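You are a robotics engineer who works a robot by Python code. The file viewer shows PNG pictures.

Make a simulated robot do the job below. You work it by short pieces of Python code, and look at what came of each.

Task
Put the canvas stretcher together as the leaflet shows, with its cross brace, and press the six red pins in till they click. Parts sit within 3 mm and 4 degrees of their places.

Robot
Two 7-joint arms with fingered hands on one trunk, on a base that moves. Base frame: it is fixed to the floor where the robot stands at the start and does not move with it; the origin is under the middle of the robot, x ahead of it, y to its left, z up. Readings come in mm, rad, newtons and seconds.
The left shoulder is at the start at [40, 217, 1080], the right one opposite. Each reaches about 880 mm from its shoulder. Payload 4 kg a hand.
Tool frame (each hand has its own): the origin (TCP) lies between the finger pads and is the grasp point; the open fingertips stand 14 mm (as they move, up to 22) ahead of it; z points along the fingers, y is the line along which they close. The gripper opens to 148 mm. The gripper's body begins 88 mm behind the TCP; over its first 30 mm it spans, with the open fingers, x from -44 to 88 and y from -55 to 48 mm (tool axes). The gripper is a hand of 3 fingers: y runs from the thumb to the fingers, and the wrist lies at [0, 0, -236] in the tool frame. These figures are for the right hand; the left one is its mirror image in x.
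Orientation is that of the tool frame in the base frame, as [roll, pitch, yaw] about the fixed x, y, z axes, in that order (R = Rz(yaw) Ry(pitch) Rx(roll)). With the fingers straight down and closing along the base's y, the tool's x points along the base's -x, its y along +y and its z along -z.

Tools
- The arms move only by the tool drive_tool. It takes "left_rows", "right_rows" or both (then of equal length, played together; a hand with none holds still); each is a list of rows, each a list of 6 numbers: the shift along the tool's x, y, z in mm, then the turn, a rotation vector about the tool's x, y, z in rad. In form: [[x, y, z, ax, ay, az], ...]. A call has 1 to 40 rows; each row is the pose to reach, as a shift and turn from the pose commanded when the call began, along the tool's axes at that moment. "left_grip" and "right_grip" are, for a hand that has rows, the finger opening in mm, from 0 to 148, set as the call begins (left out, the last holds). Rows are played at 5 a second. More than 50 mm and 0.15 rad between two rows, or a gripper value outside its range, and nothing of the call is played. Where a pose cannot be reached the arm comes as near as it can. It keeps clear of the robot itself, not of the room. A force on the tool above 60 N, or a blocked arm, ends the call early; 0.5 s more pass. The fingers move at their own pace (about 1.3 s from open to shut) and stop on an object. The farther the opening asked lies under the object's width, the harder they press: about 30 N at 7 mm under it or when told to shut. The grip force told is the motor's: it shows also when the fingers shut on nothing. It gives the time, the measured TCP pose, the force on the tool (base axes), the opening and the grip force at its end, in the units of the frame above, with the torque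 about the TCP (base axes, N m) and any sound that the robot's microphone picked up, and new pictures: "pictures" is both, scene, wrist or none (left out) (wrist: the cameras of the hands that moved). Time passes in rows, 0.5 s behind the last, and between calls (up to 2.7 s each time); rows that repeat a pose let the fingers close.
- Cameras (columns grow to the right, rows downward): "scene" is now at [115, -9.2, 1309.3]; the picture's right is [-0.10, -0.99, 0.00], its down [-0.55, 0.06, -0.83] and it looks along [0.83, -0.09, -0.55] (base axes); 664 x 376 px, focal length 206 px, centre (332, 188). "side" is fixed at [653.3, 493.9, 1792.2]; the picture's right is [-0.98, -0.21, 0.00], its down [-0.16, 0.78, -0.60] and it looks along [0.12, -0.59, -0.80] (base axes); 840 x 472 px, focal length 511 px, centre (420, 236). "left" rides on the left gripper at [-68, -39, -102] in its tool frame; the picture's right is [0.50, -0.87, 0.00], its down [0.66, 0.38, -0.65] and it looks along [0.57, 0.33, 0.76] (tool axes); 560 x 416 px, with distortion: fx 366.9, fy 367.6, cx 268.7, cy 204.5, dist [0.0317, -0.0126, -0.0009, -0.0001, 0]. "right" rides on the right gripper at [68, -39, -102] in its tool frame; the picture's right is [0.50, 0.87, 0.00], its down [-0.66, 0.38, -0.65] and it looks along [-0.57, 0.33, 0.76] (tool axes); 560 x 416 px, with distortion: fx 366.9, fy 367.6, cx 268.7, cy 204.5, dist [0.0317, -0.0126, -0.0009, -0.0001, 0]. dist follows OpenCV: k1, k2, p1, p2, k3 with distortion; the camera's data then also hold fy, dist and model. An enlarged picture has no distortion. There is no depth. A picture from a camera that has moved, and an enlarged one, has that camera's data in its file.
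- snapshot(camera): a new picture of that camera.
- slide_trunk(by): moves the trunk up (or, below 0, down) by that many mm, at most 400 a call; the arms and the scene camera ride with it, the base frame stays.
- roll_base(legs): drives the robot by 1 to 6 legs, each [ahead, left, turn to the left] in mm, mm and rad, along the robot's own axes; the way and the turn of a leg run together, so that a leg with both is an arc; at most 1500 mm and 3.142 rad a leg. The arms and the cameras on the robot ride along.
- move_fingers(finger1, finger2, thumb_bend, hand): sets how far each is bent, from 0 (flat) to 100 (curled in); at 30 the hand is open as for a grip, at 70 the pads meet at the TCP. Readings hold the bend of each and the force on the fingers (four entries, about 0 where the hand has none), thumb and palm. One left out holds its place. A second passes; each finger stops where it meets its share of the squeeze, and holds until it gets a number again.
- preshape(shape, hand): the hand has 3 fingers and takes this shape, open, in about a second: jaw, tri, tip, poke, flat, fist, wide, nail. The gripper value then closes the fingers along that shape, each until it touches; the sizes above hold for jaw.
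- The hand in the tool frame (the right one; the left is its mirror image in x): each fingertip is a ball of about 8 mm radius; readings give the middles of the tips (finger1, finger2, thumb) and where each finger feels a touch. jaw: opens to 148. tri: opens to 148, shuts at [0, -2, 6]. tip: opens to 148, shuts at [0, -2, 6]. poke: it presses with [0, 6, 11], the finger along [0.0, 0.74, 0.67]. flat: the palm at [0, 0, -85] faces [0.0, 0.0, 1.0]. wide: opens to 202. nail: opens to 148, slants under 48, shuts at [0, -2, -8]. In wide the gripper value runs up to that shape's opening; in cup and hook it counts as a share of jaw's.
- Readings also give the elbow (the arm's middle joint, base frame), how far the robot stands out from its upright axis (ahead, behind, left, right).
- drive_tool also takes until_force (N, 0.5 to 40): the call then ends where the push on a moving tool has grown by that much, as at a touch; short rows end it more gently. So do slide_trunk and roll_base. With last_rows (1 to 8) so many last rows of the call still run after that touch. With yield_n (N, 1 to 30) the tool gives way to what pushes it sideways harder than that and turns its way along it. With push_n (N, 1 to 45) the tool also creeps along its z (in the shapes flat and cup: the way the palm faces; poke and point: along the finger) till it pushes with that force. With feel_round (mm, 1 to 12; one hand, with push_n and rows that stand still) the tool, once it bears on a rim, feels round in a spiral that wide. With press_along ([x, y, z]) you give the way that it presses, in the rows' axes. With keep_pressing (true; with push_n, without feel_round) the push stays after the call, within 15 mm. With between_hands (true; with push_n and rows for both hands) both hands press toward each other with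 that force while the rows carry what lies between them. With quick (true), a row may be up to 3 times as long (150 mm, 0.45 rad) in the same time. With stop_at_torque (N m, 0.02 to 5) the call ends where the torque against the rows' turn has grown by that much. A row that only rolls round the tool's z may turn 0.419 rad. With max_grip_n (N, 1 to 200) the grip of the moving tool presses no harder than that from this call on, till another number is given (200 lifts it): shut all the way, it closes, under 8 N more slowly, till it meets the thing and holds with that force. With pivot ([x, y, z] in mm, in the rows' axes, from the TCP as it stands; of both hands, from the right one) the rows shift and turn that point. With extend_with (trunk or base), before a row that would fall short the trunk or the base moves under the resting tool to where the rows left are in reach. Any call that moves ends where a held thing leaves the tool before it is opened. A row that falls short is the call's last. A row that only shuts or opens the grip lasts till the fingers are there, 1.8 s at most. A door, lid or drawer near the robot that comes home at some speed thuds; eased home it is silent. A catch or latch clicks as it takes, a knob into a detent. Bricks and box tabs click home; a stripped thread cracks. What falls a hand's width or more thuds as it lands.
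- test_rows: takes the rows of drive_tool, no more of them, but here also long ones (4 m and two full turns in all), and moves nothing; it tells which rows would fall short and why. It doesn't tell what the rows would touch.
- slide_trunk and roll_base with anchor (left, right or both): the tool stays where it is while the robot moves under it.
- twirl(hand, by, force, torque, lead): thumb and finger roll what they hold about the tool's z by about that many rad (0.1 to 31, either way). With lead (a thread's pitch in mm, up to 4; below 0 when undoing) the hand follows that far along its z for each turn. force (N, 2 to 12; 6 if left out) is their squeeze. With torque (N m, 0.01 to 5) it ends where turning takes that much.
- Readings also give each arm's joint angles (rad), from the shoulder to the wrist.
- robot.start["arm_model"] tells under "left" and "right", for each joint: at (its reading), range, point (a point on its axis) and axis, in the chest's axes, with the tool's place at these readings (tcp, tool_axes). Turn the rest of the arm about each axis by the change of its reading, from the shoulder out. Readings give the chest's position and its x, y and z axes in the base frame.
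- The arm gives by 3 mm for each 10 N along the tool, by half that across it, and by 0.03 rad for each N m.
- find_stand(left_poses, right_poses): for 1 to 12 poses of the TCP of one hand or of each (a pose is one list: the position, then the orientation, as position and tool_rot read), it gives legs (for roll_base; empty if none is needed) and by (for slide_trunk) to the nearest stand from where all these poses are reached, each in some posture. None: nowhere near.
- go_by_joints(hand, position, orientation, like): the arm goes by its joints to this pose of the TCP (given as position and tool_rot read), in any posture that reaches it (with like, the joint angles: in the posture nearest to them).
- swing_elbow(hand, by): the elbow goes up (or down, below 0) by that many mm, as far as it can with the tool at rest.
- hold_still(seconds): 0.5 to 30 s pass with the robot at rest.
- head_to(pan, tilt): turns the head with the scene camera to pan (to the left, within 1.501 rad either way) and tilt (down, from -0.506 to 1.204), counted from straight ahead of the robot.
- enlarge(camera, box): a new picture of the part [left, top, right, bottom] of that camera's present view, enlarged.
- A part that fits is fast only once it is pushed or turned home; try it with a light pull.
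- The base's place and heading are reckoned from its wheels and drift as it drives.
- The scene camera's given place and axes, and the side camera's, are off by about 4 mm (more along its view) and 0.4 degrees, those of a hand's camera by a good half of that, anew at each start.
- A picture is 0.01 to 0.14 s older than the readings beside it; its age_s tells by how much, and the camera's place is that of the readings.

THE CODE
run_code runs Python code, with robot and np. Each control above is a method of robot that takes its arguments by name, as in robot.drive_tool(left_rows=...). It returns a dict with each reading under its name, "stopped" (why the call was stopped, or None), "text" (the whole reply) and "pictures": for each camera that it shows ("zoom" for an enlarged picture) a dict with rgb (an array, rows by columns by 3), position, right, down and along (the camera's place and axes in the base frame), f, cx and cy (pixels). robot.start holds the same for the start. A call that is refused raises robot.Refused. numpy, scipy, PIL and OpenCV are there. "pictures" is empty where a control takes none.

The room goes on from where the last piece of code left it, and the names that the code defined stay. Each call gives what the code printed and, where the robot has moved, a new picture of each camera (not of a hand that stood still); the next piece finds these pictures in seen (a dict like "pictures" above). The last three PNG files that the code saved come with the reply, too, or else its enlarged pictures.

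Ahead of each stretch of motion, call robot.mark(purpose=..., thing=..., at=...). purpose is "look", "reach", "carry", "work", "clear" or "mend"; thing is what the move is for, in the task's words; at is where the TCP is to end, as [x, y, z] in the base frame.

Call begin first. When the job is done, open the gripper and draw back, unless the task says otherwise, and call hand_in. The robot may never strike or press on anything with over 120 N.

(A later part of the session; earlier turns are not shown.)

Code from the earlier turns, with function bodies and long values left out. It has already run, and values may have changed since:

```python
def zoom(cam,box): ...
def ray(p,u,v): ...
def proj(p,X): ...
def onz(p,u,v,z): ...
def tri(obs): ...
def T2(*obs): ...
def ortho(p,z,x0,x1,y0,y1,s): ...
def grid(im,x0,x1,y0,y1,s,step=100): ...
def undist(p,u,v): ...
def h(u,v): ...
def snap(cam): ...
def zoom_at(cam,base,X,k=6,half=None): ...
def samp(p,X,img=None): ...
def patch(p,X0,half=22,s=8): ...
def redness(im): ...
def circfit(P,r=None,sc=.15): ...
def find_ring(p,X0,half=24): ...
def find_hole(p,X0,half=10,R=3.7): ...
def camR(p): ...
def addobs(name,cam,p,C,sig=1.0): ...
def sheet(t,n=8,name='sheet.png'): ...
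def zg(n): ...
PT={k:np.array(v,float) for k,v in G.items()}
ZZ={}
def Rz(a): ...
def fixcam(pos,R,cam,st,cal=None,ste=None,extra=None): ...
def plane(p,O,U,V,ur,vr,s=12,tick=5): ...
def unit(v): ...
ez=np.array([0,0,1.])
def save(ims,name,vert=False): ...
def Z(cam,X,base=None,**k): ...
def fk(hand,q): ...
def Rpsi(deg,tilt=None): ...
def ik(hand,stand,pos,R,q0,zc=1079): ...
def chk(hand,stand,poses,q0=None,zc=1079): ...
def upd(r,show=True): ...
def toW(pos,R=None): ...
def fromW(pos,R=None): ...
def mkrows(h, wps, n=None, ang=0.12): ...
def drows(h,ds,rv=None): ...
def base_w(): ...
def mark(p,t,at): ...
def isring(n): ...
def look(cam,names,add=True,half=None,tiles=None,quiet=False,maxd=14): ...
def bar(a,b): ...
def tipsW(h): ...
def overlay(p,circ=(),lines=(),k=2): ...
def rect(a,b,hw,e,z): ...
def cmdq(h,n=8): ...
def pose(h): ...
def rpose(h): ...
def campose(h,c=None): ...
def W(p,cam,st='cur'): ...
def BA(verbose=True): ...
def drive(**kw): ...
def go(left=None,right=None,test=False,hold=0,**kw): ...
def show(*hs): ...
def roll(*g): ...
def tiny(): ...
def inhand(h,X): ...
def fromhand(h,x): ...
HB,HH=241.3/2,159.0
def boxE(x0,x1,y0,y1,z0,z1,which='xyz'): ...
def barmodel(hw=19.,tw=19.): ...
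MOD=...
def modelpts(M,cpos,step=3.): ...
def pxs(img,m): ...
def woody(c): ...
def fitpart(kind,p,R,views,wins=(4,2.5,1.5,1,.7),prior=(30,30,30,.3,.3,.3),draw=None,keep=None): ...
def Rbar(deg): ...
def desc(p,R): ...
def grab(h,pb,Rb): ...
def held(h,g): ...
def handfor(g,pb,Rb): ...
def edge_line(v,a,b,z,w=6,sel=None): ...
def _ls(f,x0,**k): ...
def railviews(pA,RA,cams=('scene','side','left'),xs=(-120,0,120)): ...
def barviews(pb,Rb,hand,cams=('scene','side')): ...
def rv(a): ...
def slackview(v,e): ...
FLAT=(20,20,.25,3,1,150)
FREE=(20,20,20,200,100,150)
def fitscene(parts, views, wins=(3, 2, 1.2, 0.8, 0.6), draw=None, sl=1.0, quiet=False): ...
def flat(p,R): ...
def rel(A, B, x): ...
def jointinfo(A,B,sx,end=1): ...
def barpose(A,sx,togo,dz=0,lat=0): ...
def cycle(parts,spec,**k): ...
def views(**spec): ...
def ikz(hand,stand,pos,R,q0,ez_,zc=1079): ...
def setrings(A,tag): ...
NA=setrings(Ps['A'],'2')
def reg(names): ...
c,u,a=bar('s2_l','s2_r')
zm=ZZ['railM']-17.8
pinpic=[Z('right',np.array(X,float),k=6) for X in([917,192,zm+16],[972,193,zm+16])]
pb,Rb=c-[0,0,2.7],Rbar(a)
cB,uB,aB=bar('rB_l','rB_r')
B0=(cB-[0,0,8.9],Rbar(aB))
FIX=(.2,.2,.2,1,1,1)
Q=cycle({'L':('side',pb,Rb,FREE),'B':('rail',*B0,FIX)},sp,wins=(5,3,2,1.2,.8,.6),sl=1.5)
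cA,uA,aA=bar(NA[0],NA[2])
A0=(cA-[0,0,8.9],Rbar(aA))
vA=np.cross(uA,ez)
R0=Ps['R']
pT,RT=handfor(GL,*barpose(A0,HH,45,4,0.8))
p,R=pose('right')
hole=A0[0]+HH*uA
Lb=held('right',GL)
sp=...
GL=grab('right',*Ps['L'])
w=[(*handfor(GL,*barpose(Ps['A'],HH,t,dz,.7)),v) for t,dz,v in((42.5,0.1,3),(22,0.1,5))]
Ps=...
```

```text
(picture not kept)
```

```python
def ringpose(A,cam='side',z=None):
    b=W(snap(cam),cam); P=[];X=[]
    for x in(HH,0,-HH):
        X0=A[0]+A[1]@[x,0,8.9]; r=find_ring(W(zoom_at(cam,b,X0),cam),X0,half=25)
        if r is not None and abs(r[1]-10.66)<.3 and r[2]<.12: P.append(r[0]);X.append(x)
    P=np.array(P);X=np.array(X); k=np.polyfit(X,P,1); return k[1]-[0,0,8.9],Rz(np.arctan2(k[0,1],k[0,0]))
A1=ringpose(flat(*Ps['A'])); print(desc(*A1))
Ps=cycle({'A':('rail',*flat(*A1),FLAT),'L':('side',*Ps['L'],FREE),'R':('side',*flat(*Ps['R']),FLAT)},sp,sl=1.5); jointinfo(Ps['A'],Ps['L'],HH); jointinfo(Ps['A'],Ps['R'],-HH)
hole=Ps['A'][0]+HH*Ps['A'][1][:,0]
save([Z('right',hole-20*vA,k=5)['rgb'],Z('side',hole-20*vA,k=10)['rgb']],'a.png')
save([Z('scene',hole-20*vA,k=12)['rgb'],Z('side',Ps['A'][0]-HH*uA-20*vA,k=8)['rgb']],'b.png')
```

```text
c [ 737.05 -393.6   858.55] yaw 90.47 pitch(+x end up) 0.00 roll(+y side up) 0.00
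inl 0.98 {('right', 'A'): 173, ('right', 'L'): 166, ('scene', 'A'): 545, ('scene', 'L'): 368, ('scene', 'R'): 136, ('side', 'A'): 531, ('side', 'L'): 570, ('side', 'R'): 140}
  slack right [-0.31  0.26  1.31 -3.88  3.21  1.36]
  slack scene [-0.34  0.21 -0.03  0.13 -0.71  0.49]
  slack side [ 0.41 -0.28 -0.18  0.27  0.05  0.04]
  A c [ 737.52 -393.11  858.57] yaw 90.46 pitch(+x end up) -0.03 roll(+y side up) -0.20
  L c [ 580.14 -241.41  859.22] yaw 2.72 pitch(+x end up) -0.17 roll(+y side up) 0.04
  R c [ 622.74 -558.55  858.55] yaw 3.31 pitch(+x end up) -0.00 roll(+y side up) -0.11
  joint: along rail -1.27  to go 35.60  height 0.52 | square err 2.26 deg, roll 0.09, pitch -0.37
  joint: along rail 0.50  to go -4.39  height -0.13 | square err 2.85 deg, roll -0.07, pitch -0.20
at 67 s; pictures: a.png, b.png
```

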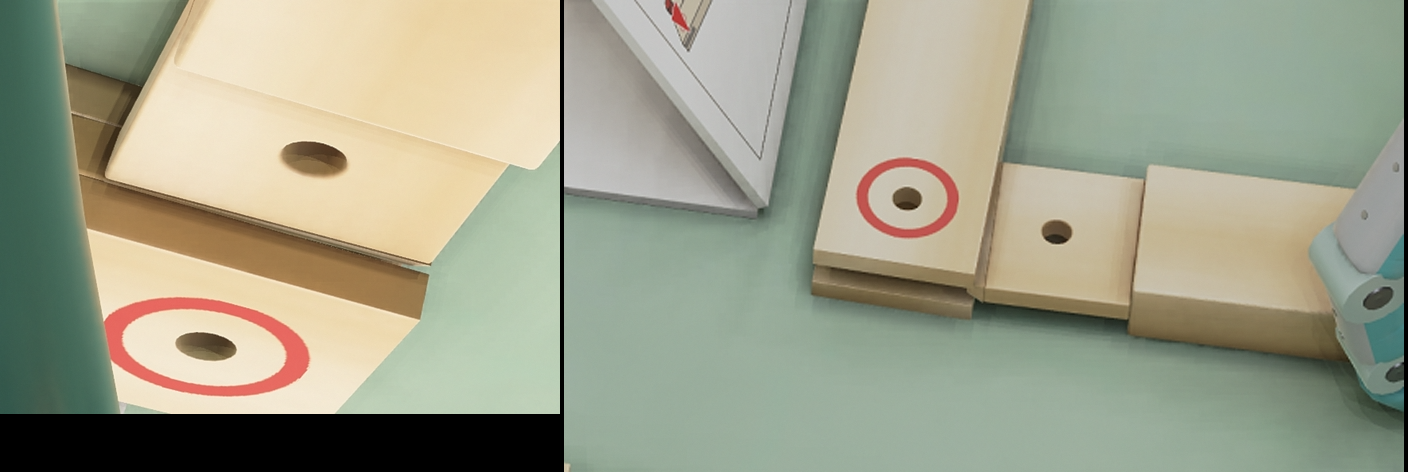

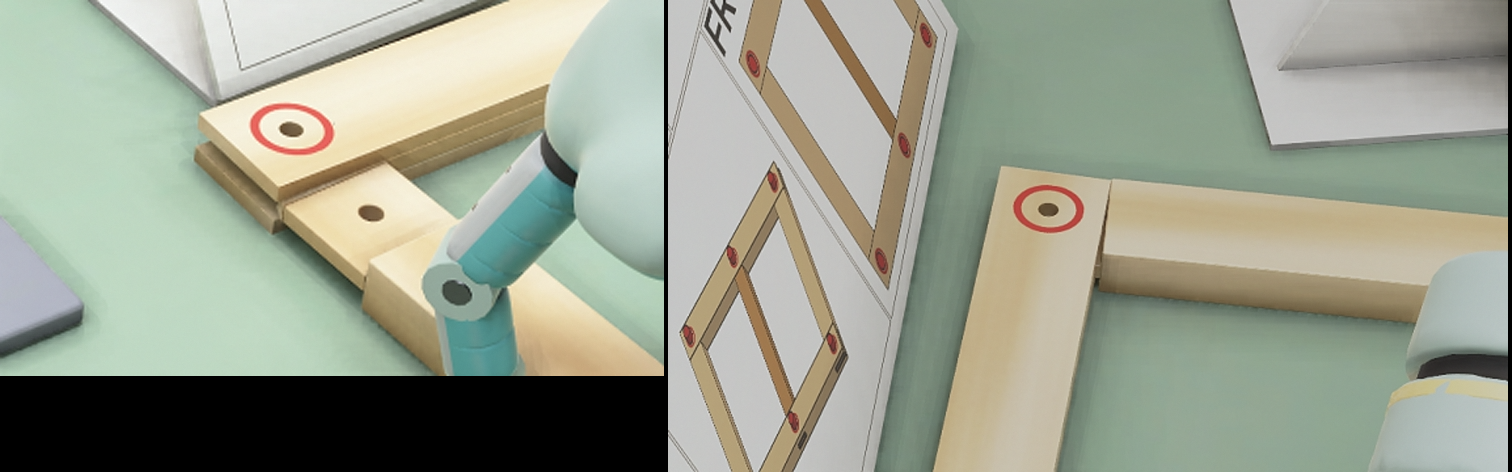

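```python
A=Ps['A']; u_=A[1][:,0]; v_=np.cross(u_,ez); O=A[0]+HH*u_-19*v_
ims=[]
for cam,k in(('right',6),('scene',14)):
    v=slackview(Z(cam,O-8*u_,k=k),fitscene.slack[cam]); ims.append(plane(v,O,-u_,ez,(-24,30),(-11,11),17))
save(ims,'a.png',True)
ims=[]
for cam,k in(('right',5),('side',14)):
    v=slackview(Z(cam,O-10*v_,k=k),fitscene.slack[cam]); ims.append(plane(v,O+[0,0,3.2],-u_,v_,(-24,30),(-25,8),14))
save(ims,'b.png')
```

```text
at 67 s; pictures: a.png, b.png
```

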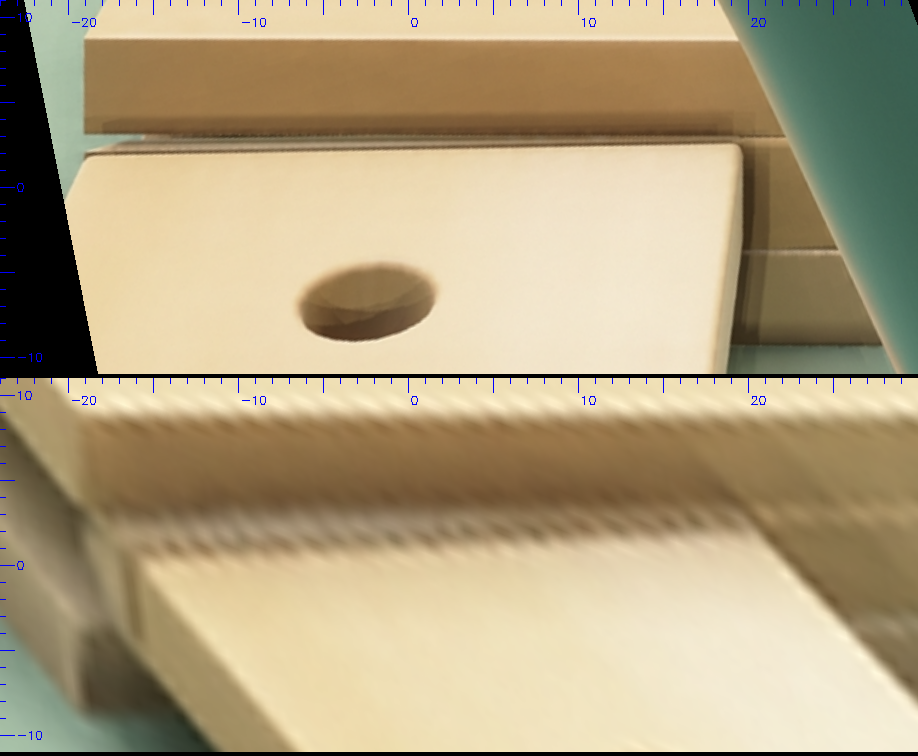

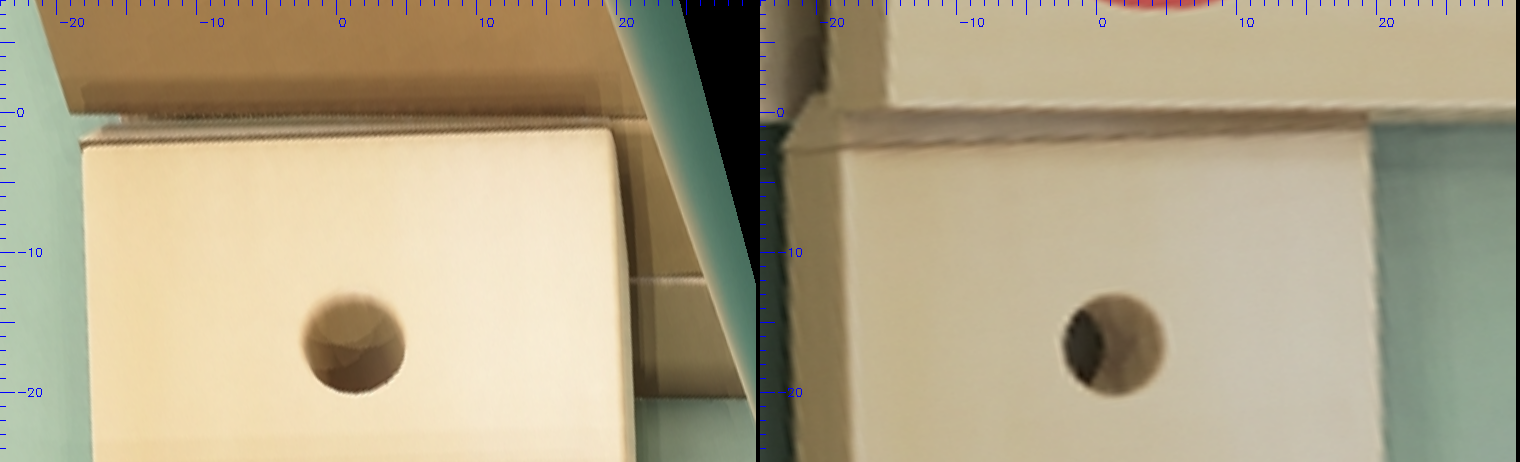

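```python
def refit(Ps,sp,moving=None,free=(),rings=('A',),**k):
    parts={}
    for n,P in Ps.items():
        kind={'A':'rail','B':'rail','M':'brace'}.get(n,'side')
        if moving and n in moving: P=moving[n]
        if n in rings:
            try: P=ringpose(flat(*P)) if n not in free else P
            except Exception as e: print('no rings',n)
        parts[n]=(kind,*P,FREE) if n in free else (kind,*flat(*P),FLAT)
    return fitscene(parts,views(**sp),**{'sl':1.5,**k})
Ps['R']=R0
GL=grab('right',*Ps['L']); Lp,LR=flat(*Ps['L']); ax=LR[:,0]; ay=LR[:,1]
w=[(*handfor(GL,Lp+d1*ax+d2*ay+[0,0,-.3],LR),v) for d1,d2,v in((-.5,2.4,2),(12,2.4,4))]
mark('mend','second side bar',w[-1][0])
go(right=w); show('right')
Ps=refit(Ps,sp,{'L':held('right',GL)},free=('L',)); jointinfo(Ps['A'],Ps['L'],HH); jointinfo(Ps['A'],Ps['R'],-HH); tiny()
```

```text
t 69.2 stopped None ["right joints allow a turn about the tool's z of: [2.094, -4.712]"]
right [ 593.5  -230.32  867.23] psi 92.81 tilt [-10.91   7.03] | read-cmd [-1.1  -1.63  0.87] [-7.12  3.1   0.3 ] F [0.4, -0.1, -0.1] T [0.02, -0.02, -0.02] gap 43.1 2.9 
   tips [[28.7, 16.9, 6.6], [-29.1, 17.6, 5.8], [-0.4, -33.9, 5.8]] ff [1.7, 1.6, 0.0, 0.0, 3.4, 0.0] q [1.829, 2.025, -1.613, 2.255, -2.34, 2.257, 1.354]
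inl 0.99 {('right', 'A'): 195, ('right', 'L'): 171, ('scene', 'A'): 514, ('scene', 'L'): 368, ('scene', 'R'): 139, ('side', 'A'): 532, ('side', 'L'): 572, ('side', 'R'): 136}
  slack right [-0.42 -0.25  0.5  -3.71  2.9   0.49]
  slack scene [-0.41  0.15  0.24  0.43 -0.62  1.03]
  slack side [ 0.51 -0.09 -0.2   0.28 -0.03 -0.  ]
  A c [ 737.76 -392.93  858.56] yaw 90.44 pitch(+x end up) -0.05 roll(+y side up) -0.20
  L c [ 591.26 -239.3   858.04] yaw 2.56 pitch(+x end up) 0.14 roll(+y side up) 0.00
  R c [ 620.   -558.5   858.55] yaw 3.33 pitch(+x end up) -0.00 roll(+y side up) -0.10
  joint: along rail 0.22  to go 24.76  height 0.00 | square err 2.12 deg, roll 0.06, pitch -0.05
  joint: along rail 0.43  to go -1.46  height -0.14 | square err 2.90 deg, roll -0.05, pitch -0.19
at 69 s; pictures: scene, right, side, t.png
```

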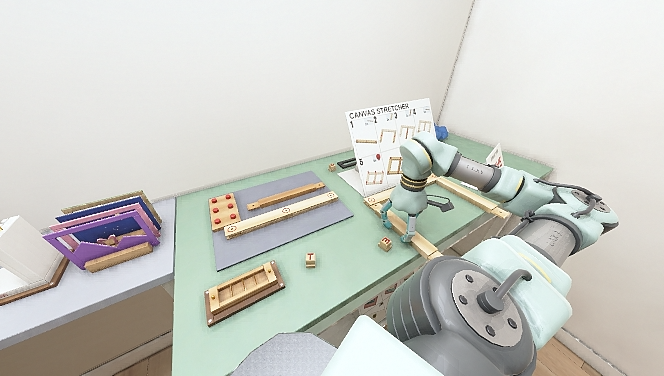

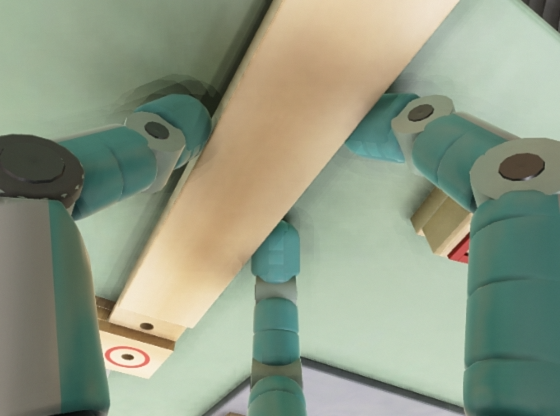

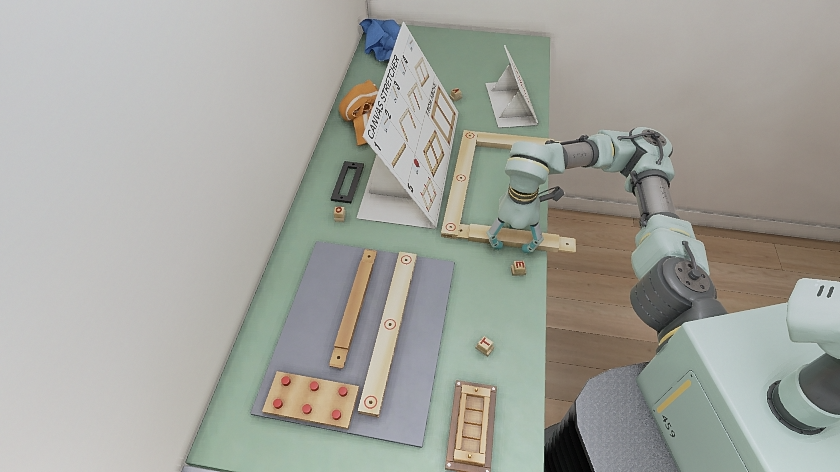

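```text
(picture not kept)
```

```python
GL=grab('right',*Ps['L']); Lp,LR=Ps['L']; ax=flat(Lp,LR)[1][:,0]; ay=np.cross(ez,ax)
mark('work','second side bar',pose('right')[0]+24*ax)
go(right=[(*handfor(GL,Lp+24.0*ax+.2*ay+[0,0,.1],LR),5)])
PR={'A':Ps['A'],'L':Ps['L']}
PR=refit(PR,sp,{'L':held('right',GL)},free=('L',)); jointinfo(PR['A'],PR['L'],HH); show('right'); tiny()
```

```text
t 70.9 stopped None ["right joints allow a turn about the tool's z of: [2.094, -4.538]"]
inl 0.99 {('right', 'A'): 182, ('right', 'L'): 91, ('scene', 'A'): 515, ('scene', 'L'): 369, ('side', 'A'): 533, ('side', 'L'): 498}
  slack right [-0.08  0.44  0.02 -6.06 -1.61 -1.25]
  slack scene [-0.51  0.07 -0.08  0.13 -0.98  0.8 ]
  slack side [ 0.53 -0.18 -0.04  0.21  0.06  0.01]
  A c [ 737.71 -393.27  858.58] yaw 90.43 pitch(+x end up) -0.05 roll(+y side up) -0.09
  L c [ 615.08 -237.68  858.28] yaw 2.62 pitch(+x end up) -0.10 roll(+y side up) 0.08
  joint: along rail 2.12  to go 0.91  height -0.36 | square err 2.19 deg, roll 0.13, pitch -0.19
right [ 617.47 -229.04  867.33] psi 92.81 tilt [-10.91   7.03] | read-cmd [-1.15 -1.2   1.17] [-5.13  3.19  1.27] F [-0.2, 0.0, -1.1] T [-0.01, 0.0, -0.02] gap 43.1 3.4 
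   tips [[28.7, 16.9, 6.6], [-29.1, 17.6, 5.8], [-0.4, -33.9, 5.8]] ff [1.7, 1.7, 0.1, 0.0, 3.5, 0.0] q [1.831, 1.96, -1.632, 2.19, -2.332, 2.231, 1.37]
at 71 s; pictures: scene, right, side, t.png
```

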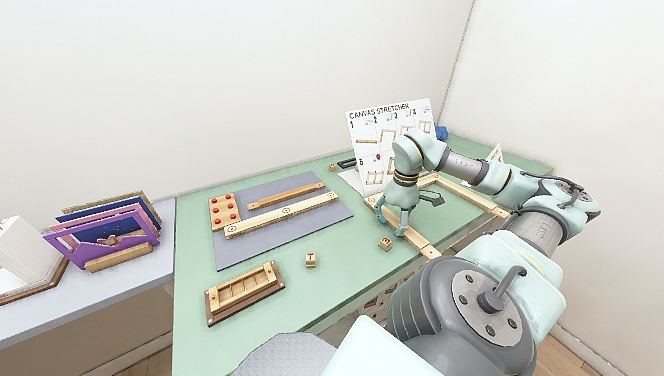

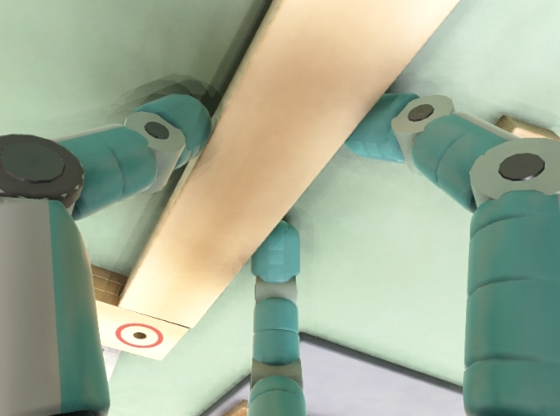

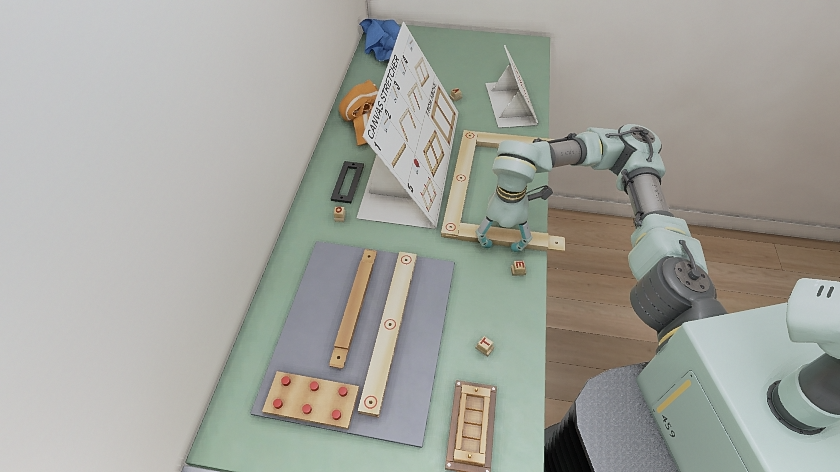

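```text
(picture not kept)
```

```python
GL=grab('right',*PR['L']); Lp,LR=flat(*PR['L']); ax=LR[:,0]; ay=LR[:,1]
piv=Lp-104*ax-[0,0,8.9]; Qp=rv(-ay*np.radians(1.2))
def tilted(d1,d2): return piv+Qp@(Lp+d1*ax+d2*ay-piv),Qp@LR
w=[(*handfor(GL,*tilted(0,0)),1.2),(*handfor(GL,*tilted(-14,-1.2)),3.5),(*handfor(GL,Lp-14*ax-1.2*ay+[0,0,-.2],LR),1.5)]
mark('mend','first rail',w[-1][0])
go(right=w); show('right')
PR=refit(PR,sp,{'L':held('right',GL)},free=('L',)); jointinfo(PR['A'],PR['L'],HH); tiny()
```

```text
t 73.1 stopped None ["right joints allow a turn about the tool's z of: [2.094, -4.712]"]
right [ 603.52 -230.87  867.4 ] psi 92.81 tilt [-9.08  5.72] | read-cmd [1.09 0.17 0.4 ] [-1.42 -2.86  0.24] F [0.7, 0.0, -0.3] T [-0.01, -0.01, -0.02] gap 43.1 3.4 
   tips [[28.7, 16.9, 6.6], [-29.1, 17.6, 5.8], [-0.4, -33.9, 5.8]] ff [1.9, 1.5, 0.0, 0.1, 3.4, 0.0] q [1.852, 1.997, -1.632, 2.225, -2.347, 2.253, 1.356]
inl 0.99 {('right', 'A'): 209, ('right', 'L'): 114, ('scene', 'A'): 489, ('scene', 'L'): 343, ('side', 'A'): 533, ('side', 'L'): 499}
  slack right [ 1.06  0.62  0.95 -2.97 -2.61  3.21]
  slack scene [-0.61 -0.08  0.16  0.02 -0.37  0.91]
  slack side [ 0.34 -0.08 -0.01  0.15  0.02 -0.1 ]
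  A c [ 731.41 -394.01  858.5 ] yaw 92.38 pitch(+x end up) -0.06 roll(+y side up) -0.06
  L c [ 603.16 -238.85  857.83] yaw 2.47 pitch(+x end up) 0.01 roll(+y side up) -0.48
  joint: along rail 1.54  to go 1.04  height -0.46 | square err 0.09 deg, roll -0.42, pitch -0.04
at 73 s; pictures: scene, right, side, t.png
```

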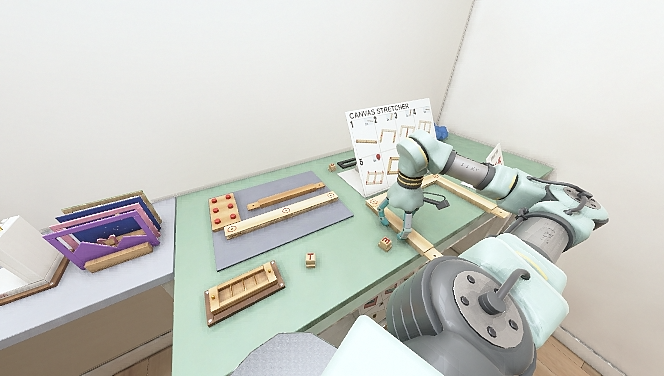

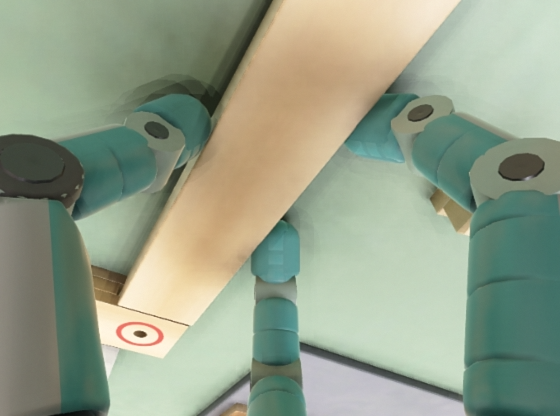

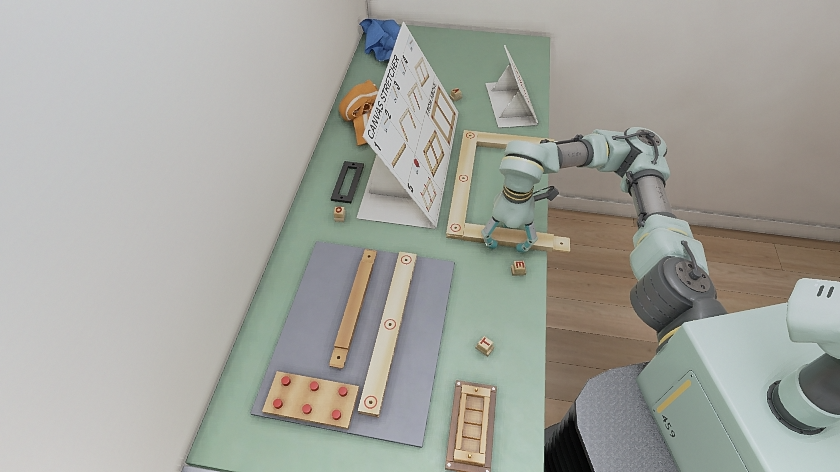

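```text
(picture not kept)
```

```python
mark('work','second side bar',pose('right')[0]+1.4*ax-1.9*ay)
r=drive(right_rows=drows('right',[.7*ax-1.0*ay,1.4*ax-1.9*ay]))
PR=refit(PR,sp,{'L':(PR['L'][0]+1.0*ax-1.5*ay,PR['L'][1])},free=('L',),quiet=True); hj=jointinfo(PR['A'],PR['L'],HH)
if abs(hj[0]-HH)<.8 and hj[1]<.6:
    mark('clear','second side bar',pose('right')[0]+[0,0,50])
    r=upd(robot.move_fingers(finger1=51,finger2=51,thumb_bend=53,hand='right'))
    PR=refit(PR,sp); jointinfo(PR['A'],PR['L'],HH); print(rel(PR['A'],PR['L'],[-HB,0,0]))
show('right'); tiny()
```

```text
t 73.8 stopped None ["right joints allow a turn about the tool's z of: [2.094, -4.538]"]
  joint: along rail -0.15  to go -0.00  height -0.71 | square err 0.16 deg, roll -0.25, pitch -0.21
t 74.8 stopped None []
inl 1.00 {('right', 'A'): 208, ('right', 'L'): 74, ('scene', 'A'): 480, ('scene', 'L'): 302, ('side', 'A'): 534, ('side', 'L'): 445}
  slack right [ 0.77  1.04  2.   -8.91  2.    0.94]
  slack scene [-0.28  0.04  0.05  0.21 -0.54  0.23]
  slack side [ 0.09 -0.3  -0.15  0.23  0.14 -0.03]
  A c [ 731.14 -393.57  858.88] yaw 92.36 pitch(+x end up) -0.01 roll(+y side up) -0.01
  L c [ 604.27 -240.48  858.21] yaw 2.64 pitch(+x end up) -0.01 roll(+y side up) 0.05
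  joint: along rail -0.22  to go -0.18  height -0.66 | square err 0.28 deg, roll 0.06, pitch -0.03
[157.59 241.12  -0.54]
right [ 605.   -232.71  867.4 ] psi 92.81 tilt [-9.08  5.72] | read-cmd [1.21 1.69 2.  ] [-1.67  2.14  0.24] F [-0.3, 0.5, 0.0] T [-0.01, 0.01, 0.03] gap 57.6 0.0 
   tips [[37.5, 21.7, 5.8], [-37.8, 21.8, 5.7], [0.0, -39.8, 6.2]] ff [0.0, 0.1, 0.0, 0.0, 0.1, 0.0] q [1.845, 1.995, -1.628, 2.215, -2.347, 2.255, 1.347]
at 75 s; pictures: scene, right, side, t.png
```

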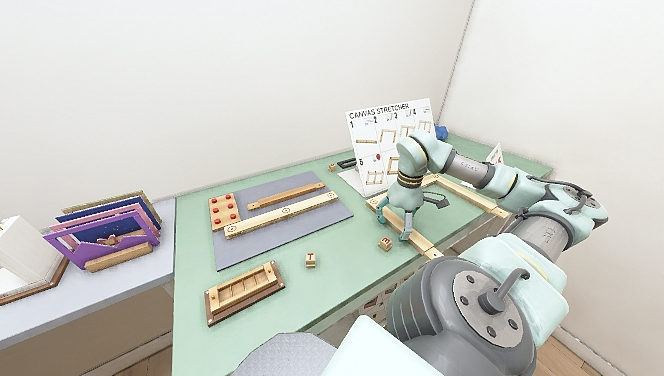

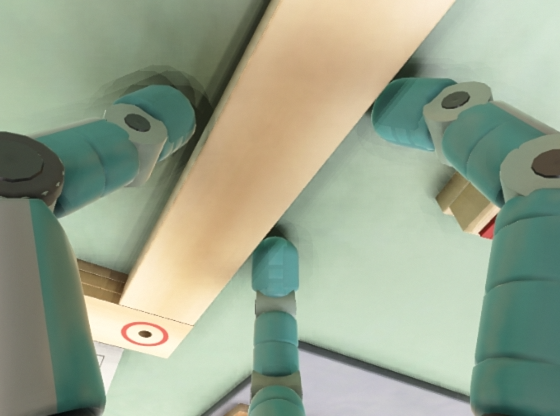

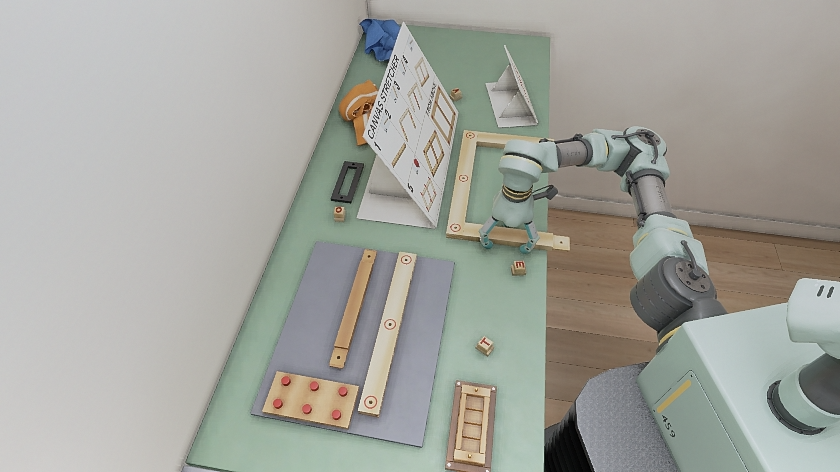

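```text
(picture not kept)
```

```python
Ps.update(PR)
c,u,a=bar('br_l','br_r'); n=np.cross(ez,u); tgt=c+8.0*n; psi=a+90; p,R=pose('right')
mark('reach','cross brace',[tgt[0],tgt[1],874.6])
go(right=[(p+[0,0,24],R,12),(p+[18,25,62],Rpsi(100),30),([tgt[0]-40,tgt[1]-25,940],Rpsi(psi-12),42),([tgt[0],tgt[1],900],Rpsi(psi),22)]); show('right')
MAT=['rB_r','rB_m','rB_l','br_r','br_l']
for c_ in('scene','right','side'): print(c_,{k:np.round(v-PT[k],1)[:2].tolist() for k,v in look(c_,MAT,quiet=True).items()})
print((tipsW('right')-bar('br_l','br_r')[0])@n); tiny()
```

```text
t 79.0 stopped None ["right joints allow a turn about the tool's z of: [3.316, -3.142]"]
right [887.6    5.22 900.  ] psi 181.32 tilt [-0.  0.] | read-cmd [1.65 0.8  0.6 ] [-0.13  5.59  1.45] F [0.0, -0.2, -0.2] T [0.01, 0.01, 0.03] gap 57.3 0.1 
   tips [[37.5, 21.7, 5.8], [-37.8, 21.8, 5.7], [0.0, -39.8, 6.2]] ff [0.1, 0.1, 0.0, 0.0, 0.1, 0.0] q [1.669, 0.946, -1.527, 1.316, -2.265, 2.105, 0.037]
scene {'rB_r': [0.2, 0.2], 'rB_m': [0.1, 0.2], 'rB_l': [0.1, 0.3], 'br_r': [0.2, 0.3], 'br_l': [0.2, 0.2]}
right {'rB_m': [-0.6, -2.3], 'rB_l': [-0.5, -4.1], 'br_l': [-1.4, -3.0]}
side {'rB_r': [-0.0, 0.1], 'rB_m': [-0.0, 0.1], 'rB_l': [-0.0, 0.0], 'br_l': [-0.0, 0.1]}
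[ 29.7  29.8 -31.8]
at 79 s; pictures: scene, right, side, t.png
```

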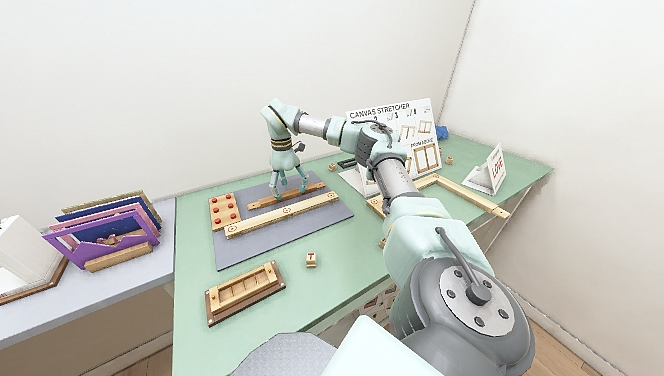

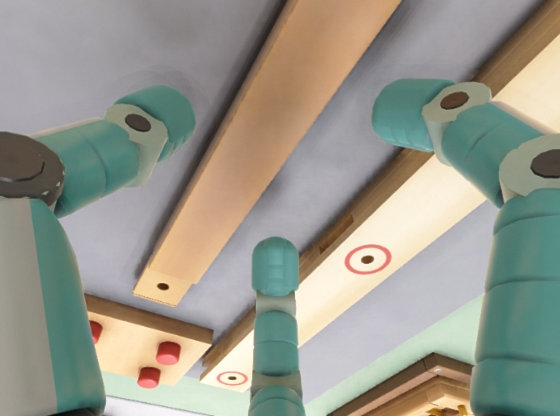

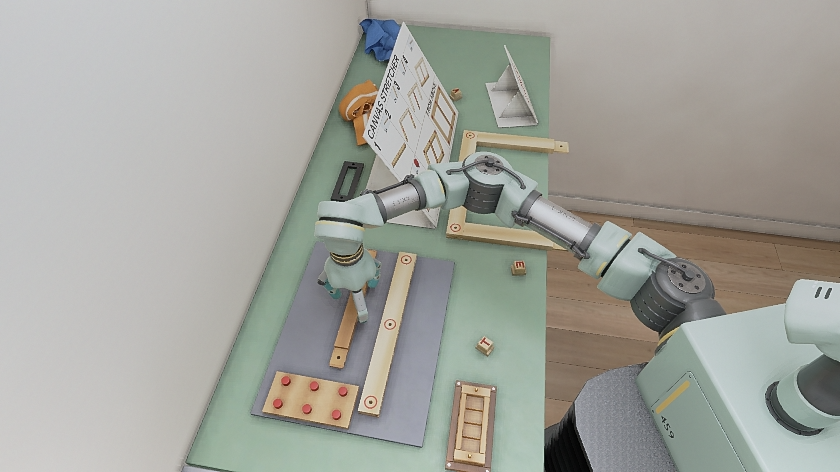

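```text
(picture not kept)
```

```python
Mb=(c-[0,0,2.7],Rbar(a)); cB,uB,aB=bar('rB_l','rB_r'); B0=(cB-[0,0,8.9],Rbar(aB))
sp2=dict(right=[(0,1),(PT['br_l'],3),(PT['rB_m'],3)],scene=[(Mb[0]+70*u,6),(Mb[0]-70*u,6)],side=[(Mb[0],3)])
Q=cycle({'M':('brace',*Mb,(5,5,5,3,1,50)),'B':('rail',*B0,FIX)},sp2,sl=1.5)
def Zs(cam,X,k): return slackview(Z(cam,np.array(X,float),k=k),fitscene.slack[cam])
M_=Q['M']; O=M_[0]+M_[1]@[HB,0,2.7]; B_=Q['B']; O2=B_[0]+B_[1]@[0,-19,0]; O3=M_[0]+M_[1]@[HB-19,-14.2,0]
ims=[plane(Zs('right',O,5),O,-M_[1][:,1],M_[1][:,0],(-18,18),(-12,21),14),plane(Zs('right',O2,4),O2,B_[1][:,0],ez,(-19,19),(-11,11),16),plane(Zs('scene',O3+28.4*M_[1][:,1],14),O3+28.4*M_[1][:,1],-M_[1][:,0],ez,(-22,14),(-11,11),16)]
save(ims,'a.png')
p,R=pose('right')
go(right=[([p[0]-1.0,p[1]-1.0,zm+16.6],R,9)])
r=upd(robot.move_fingers(finger1=60.5,finger2=60.5,thumb_bend=60,hand='right')); show('right')
Q=cycle({'M':('brace',*Q['M'],FREE),'B':('rail',*B0,FIX)},sp2,wins=(5,3,2,1.2,.8,.6),sl=1.5); GM=grab('right',*Q['M']); print(GM[0])
```

```text
inl 0.97 {('right', 'M'): 211, ('right', 'B'): 513, ('scene', 'M'): 607, ('scene', 'B'): 774, ('side', 'M'): 198, ('side', 'B'): 374}
  slack right [ 1.38  1.34  1.15  0.41  0.91 -0.27]
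  slack scene [ 0.71 -0.18 -0.17 -0.47  0.46  0.06]
  slack side [-0.06 -0.06 -0.05  0.02  0.06 -0.05]
  M c [895.64   5.49 866.22] yaw 91.42 pitch(+x end up) 0.02 roll(+y side up) 0.02
  B c [811.34  40.16 866.55] yaw 91.15 pitch(+x end up) -0.01 roll(+y side up) -0.04
t 80.3 stopped None ["right joints allow a turn about the tool's z of: [3.142, -3.142]"]
t 81.7 stopped None []
right [886.6    4.22 874.24] psi 181.32 tilt [-0.  0.] | read-cmd [ 0.55  2.52 -0.44] [-0.06  2.59  1.45] F [0.8, 0.0, 0.1] T [0.02, -0.03, -0.03] gap 30.1 5.3 
   tips [[22.1, 13.4, 4.8], [-21.4, 12.4, 6.0], [0.1, -26.7, 5.8]] ff [2.4, 3.2, 0.0, 0.0, 5.4, 0.0] q [1.604, 0.958, -1.506, 1.346, -2.258, 2.044, 0.086]
inl 0.95 {('right', 'M'): 219, ('right', 'B'): 411, ('scene', 'M'): 565, ('scene', 'B'): 774, ('side', 'M'): 228, ('side', 'B'): 376}
  slack right [ 0.23  2.5   1.25 -1.97 -1.82  4.04]
  slack scene [ 0.64 -0.19 -0.16 -0.45  0.37  0.07]
  slack side [ 0.   -0.2  -0.14  0.08  0.07 -0.06]
  M c [893.64   5.02 866.61] yaw 91.52 pitch(+x end up) 0.07 roll(+y side up) -0.03
  B c [811.36  40.15 866.56] yaw 91.15 pitch(+x end up) -0.01 roll(+y side up) -0.03
[-0.64 -7.05  7.63]
at 82 s; pictures: scene, right, side, a.png
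```

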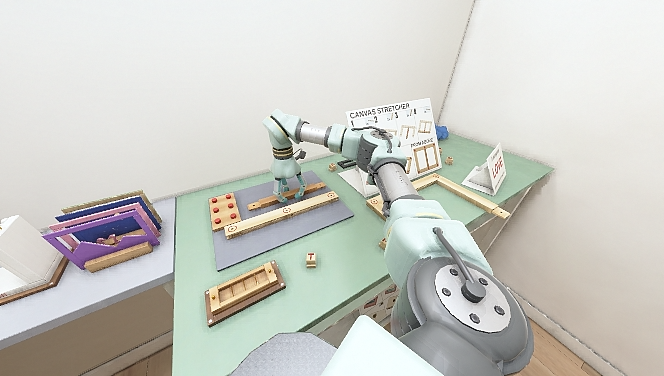

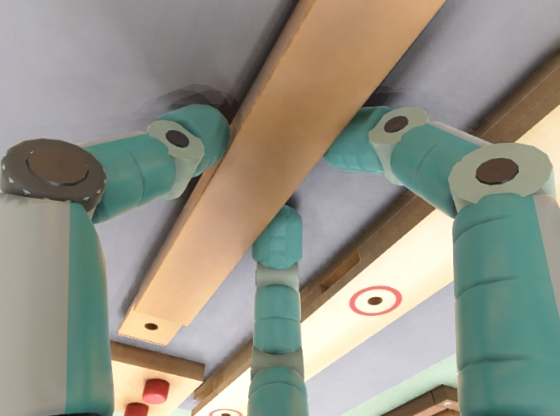

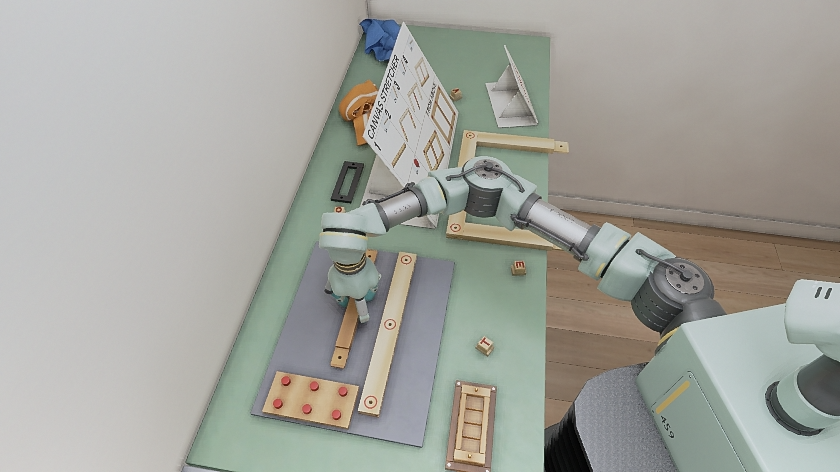

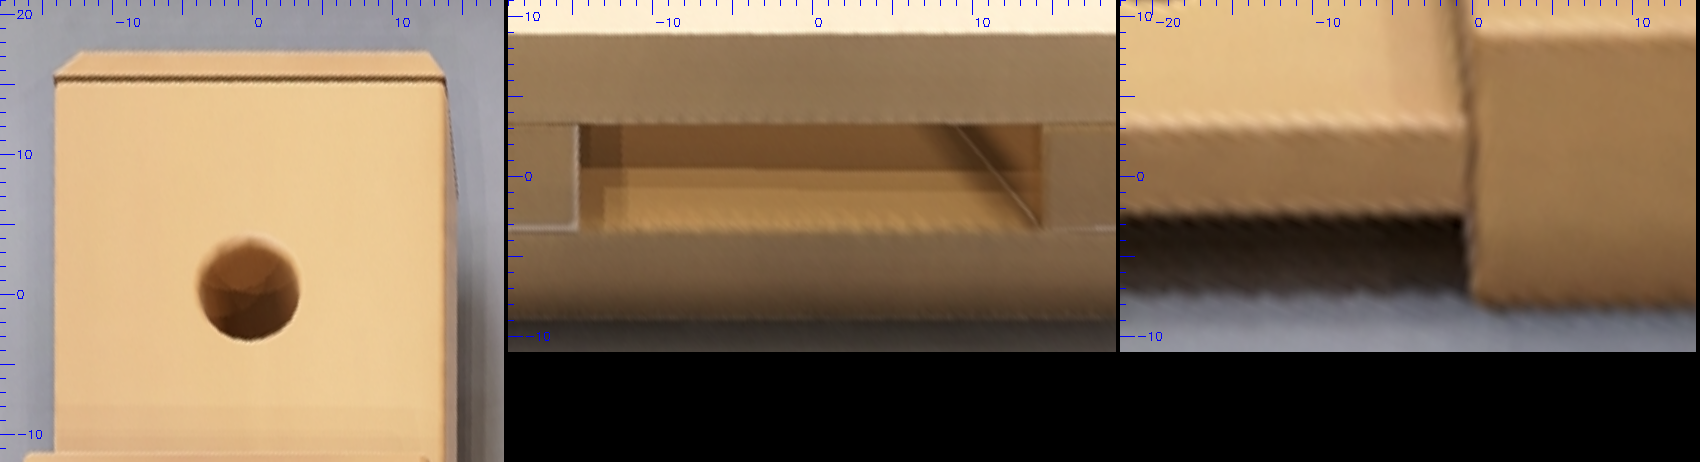

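```python
def barmodel(hw=19.,tw=19.):
    s=HB-19; E=boxE(-s,s,-hw,hw,-8.7,8.7,'x')+[e for e in boxE(-s,s,-hw,hw,-8.7,8.7,'y') if e[0][2]>0]
    E+=boxE(s,HB+15,-tw,tw,-2.9,2.9,'x')+boxE(-HB-15,-s,-tw,tw,-2.9,2.9,'x')
    return dict(E=E,C=[([x,0,3.0],3.58) for x in(-HB,HB)],B=[(np.array([-s,-hw,-8.7]),np.array([s,hw,8.7])),(np.array([-HB-15,-tw,-2.9]),np.array([HB+15,tw,2.9]))])
HB=120.6; MOD['side']=barmodel(18.9,18.9); MOD['brace']=barmodel(13.95,13.9)
pT,RT=handfor(GM,*barpose(Ps['A'],0,43,3,0)); p,R=pose('right'); print(pT)
mark('carry','cross brace',pT)
go(right=[(p+[0,0,9],R,7),(p+[-6,-3,45],R,20),([715,-110,945],Rpsi(140),40),([590,-340,935],Rpsi(100),40),(pT+[0,0,32],RT,28),(pT,RT,11)]); show('right')
A=Ps['A']; uA=A[1][:,0]; vA=np.cross(uA,ez); Mb=held('right',GM)
sp=dict(right=[(0,1),(A[0]-25*vA,2.5)],scene=[(A[0]+60*uA,6),(A[0]-60*vA,6),(Mb[0]-100*vA,6)],side=[(A[0]-150*vA,3),(A[0]-30*vA,4)])
PR={'A':Ps['A'],'L':Ps['L'],'M':Mb}
PR=refit(PR,sp,free=('M',),wins=(5,3,2,1.2,.8,.6)); jointinfo(PR['A'],PR['M'],0); jointinfo(PR['A'],PR['L'],HH); tiny()
```

```text
[ 566.79 -393.29  869.19]
t 87.3 stopped None ["right joints allow a turn about the tool's z of: [2.443, -4.014]"]
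right [ 566.79 -393.29  869.19] psi 92.16 tilt [-1.17  0.48] | read-cmd [ 0.12 -0.36  2.21] [1.84 5.92 1.62] F [0.3, -0.2, 0.7] T [-0.03, -0.01, 0.02] gap 30.3 5.4 
   tips [[22.1, 13.4, 4.8], [-21.1, 13.0, 5.1], [0.0, -26.9, 4.8]] ff [2.5, 3.0, 0.0, 0.0, 5.4, 0.0] q [1.679, 2.197, -1.489, 1.813, -2.36, 2.187, 0.782]
inl 0.99 {('right', 'A'): 284, ('right', 'L'): 98, ('right', 'M'): 258, ('scene', 'A'): 1015, ('scene', 'L'): 283, ('scene', 'M'): 500, ('side', 'A'): 643, ('side', 'L'): 404, ('side', 'M'): 536}
  slack right [-0.4  -0.02  1.39  1.62  4.35  4.26]
  slack scene [ 0.2   0.25  0.05 -0.11  0.3  -0.04]
  slack side [-0.09 -0.24 -0.2   0.27  0.08  0.02]
  A c [ 731.08 -393.67  858.61] yaw 92.37 pitch(+x end up) -0.03 roll(+y side up) -0.17
  L c [ 604.17 -240.18  858.5 ] yaw 2.62 pitch(+x end up) 0.02 roll(+y side up) -0.09
  M c [ 564.51 -400.28  861.93] yaw 2.06 pitch(+x end up) 0.33 roll(+y side up) -1.07
  joint: along rail -0.37  to go 46.08  height 4.16 | square err -0.31 deg, roll -1.04, pitch 0.17
  joint: along rail 0.13  to go -0.14  height 0.00 | square err 0.25 deg, roll -0.06, pitch -0.15
at 87 s; pictures: scene, right, side, t.png
```

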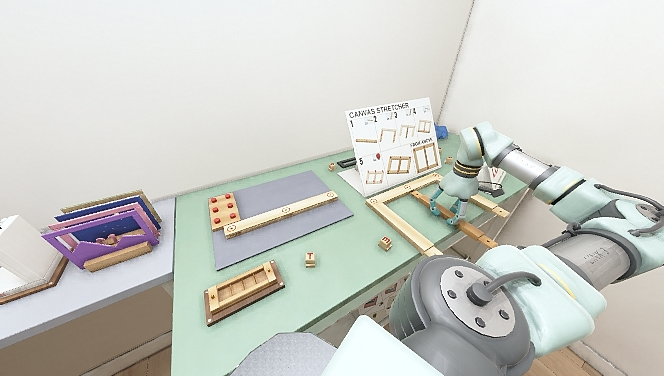

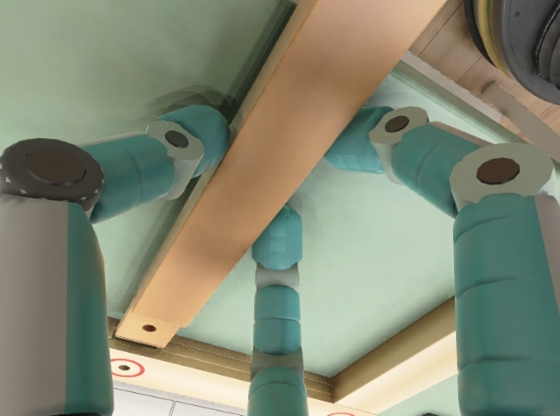

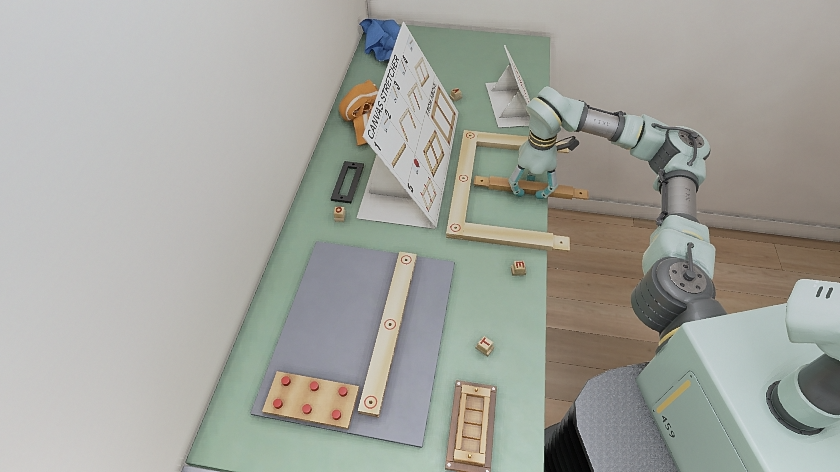

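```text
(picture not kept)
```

```python
GM=grab('right',*PR['M'])
def bpose(A,sx,t,dz,lat=0,dyaw=0):
    p,R=barpose(A,sx,t,dz,lat); Q=Rz(np.radians(dyaw)); hp=p+R@[HB,0,0]; return hp+Q@(p-hp),Q@R
w=[(*handfor(GM,*bpose(PR['A'],0,t,dz,0,.3)),v) for t,dz,v in((42,-.6,2.5),(38.5,-.6,2))]
mark('work','cross brace',w[-1][0])
go(right=w); show('right')
PR=refit(PR,sp,{'M':held('right',GM)},free=('M',)); jointinfo(PR['A'],PR['M'],0); tiny()
```

```text
t 88.9 stopped None ["right joints allow a turn about the tool's z of: [2.618, -4.014]"]
right [ 574.39 -394.    865.32] psi 92.77 tilt [-7.88 18.87] | read-cmd [ 0.6  -0.85  0.28] [-4.83  3.82 -0.1 ] F [-0.4, 0.0, 1.5] T [-0.02, -0.02, 0.04] gap 30.3 5.9 
   tips [[22.1, 13.4, 4.8], [-21.1, 13.0, 5.0], [0.0, -26.9, 4.8]] ff [2.3, 3.3, 0.0, 0.0, 5.8, 0.0] q [1.684, 2.173, -1.506, 1.78, -2.347, 2.173, 0.773]
inl 0.99 {('right', 'A'): 271, ('right', 'L'): 88, ('right', 'M'): 258, ('scene', 'A'): 997, ('scene', 'L'): 288, ('scene', 'M'): 504, ('side', 'A'): 643, ('side', 'L'): 404, ('side', 'M'): 559}
  slack right [-0.57  0.63  1.34 -4.63  3.76  0.19]
  slack scene [ 0.17  0.05 -0.14  0.22 -0.12 -0.01]
  slack side [-0.02 -0.21 -0.24  0.26  0.07  0.03]
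  A c [ 731.17 -393.68  858.53] yaw 92.37 pitch(+x end up) -0.02 roll(+y side up) -0.15
  L c [ 604.21 -240.02  858.63] yaw 2.60 pitch(+x end up) 0.01 roll(+y side up) -0.08
  M c [ 572.07 -400.09  858.2 ] yaw 2.43 pitch(+x end up) -0.02 roll(+y side up) -0.23
  joint: along rail 0.30  to go 38.64  height -0.27 | square err 0.07 deg, roll -0.21, pitch -0.17
at 89 s; pictures: scene, right, side, t.png
```

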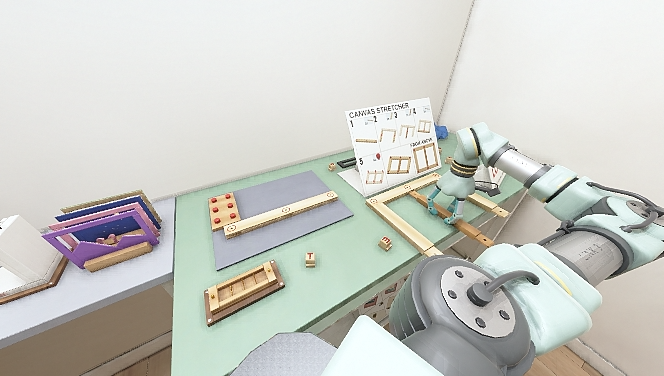

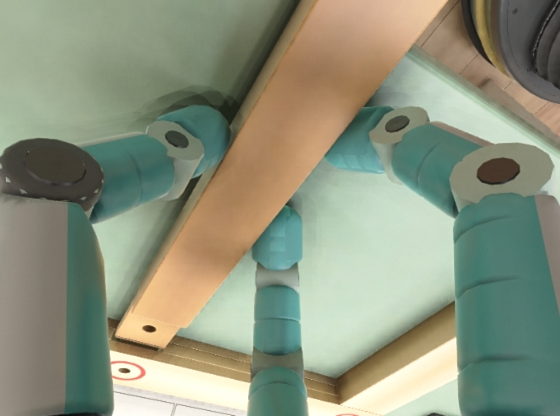

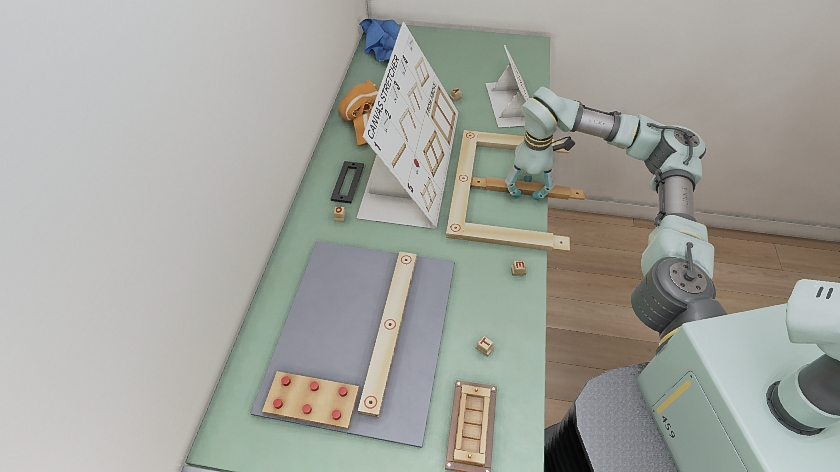

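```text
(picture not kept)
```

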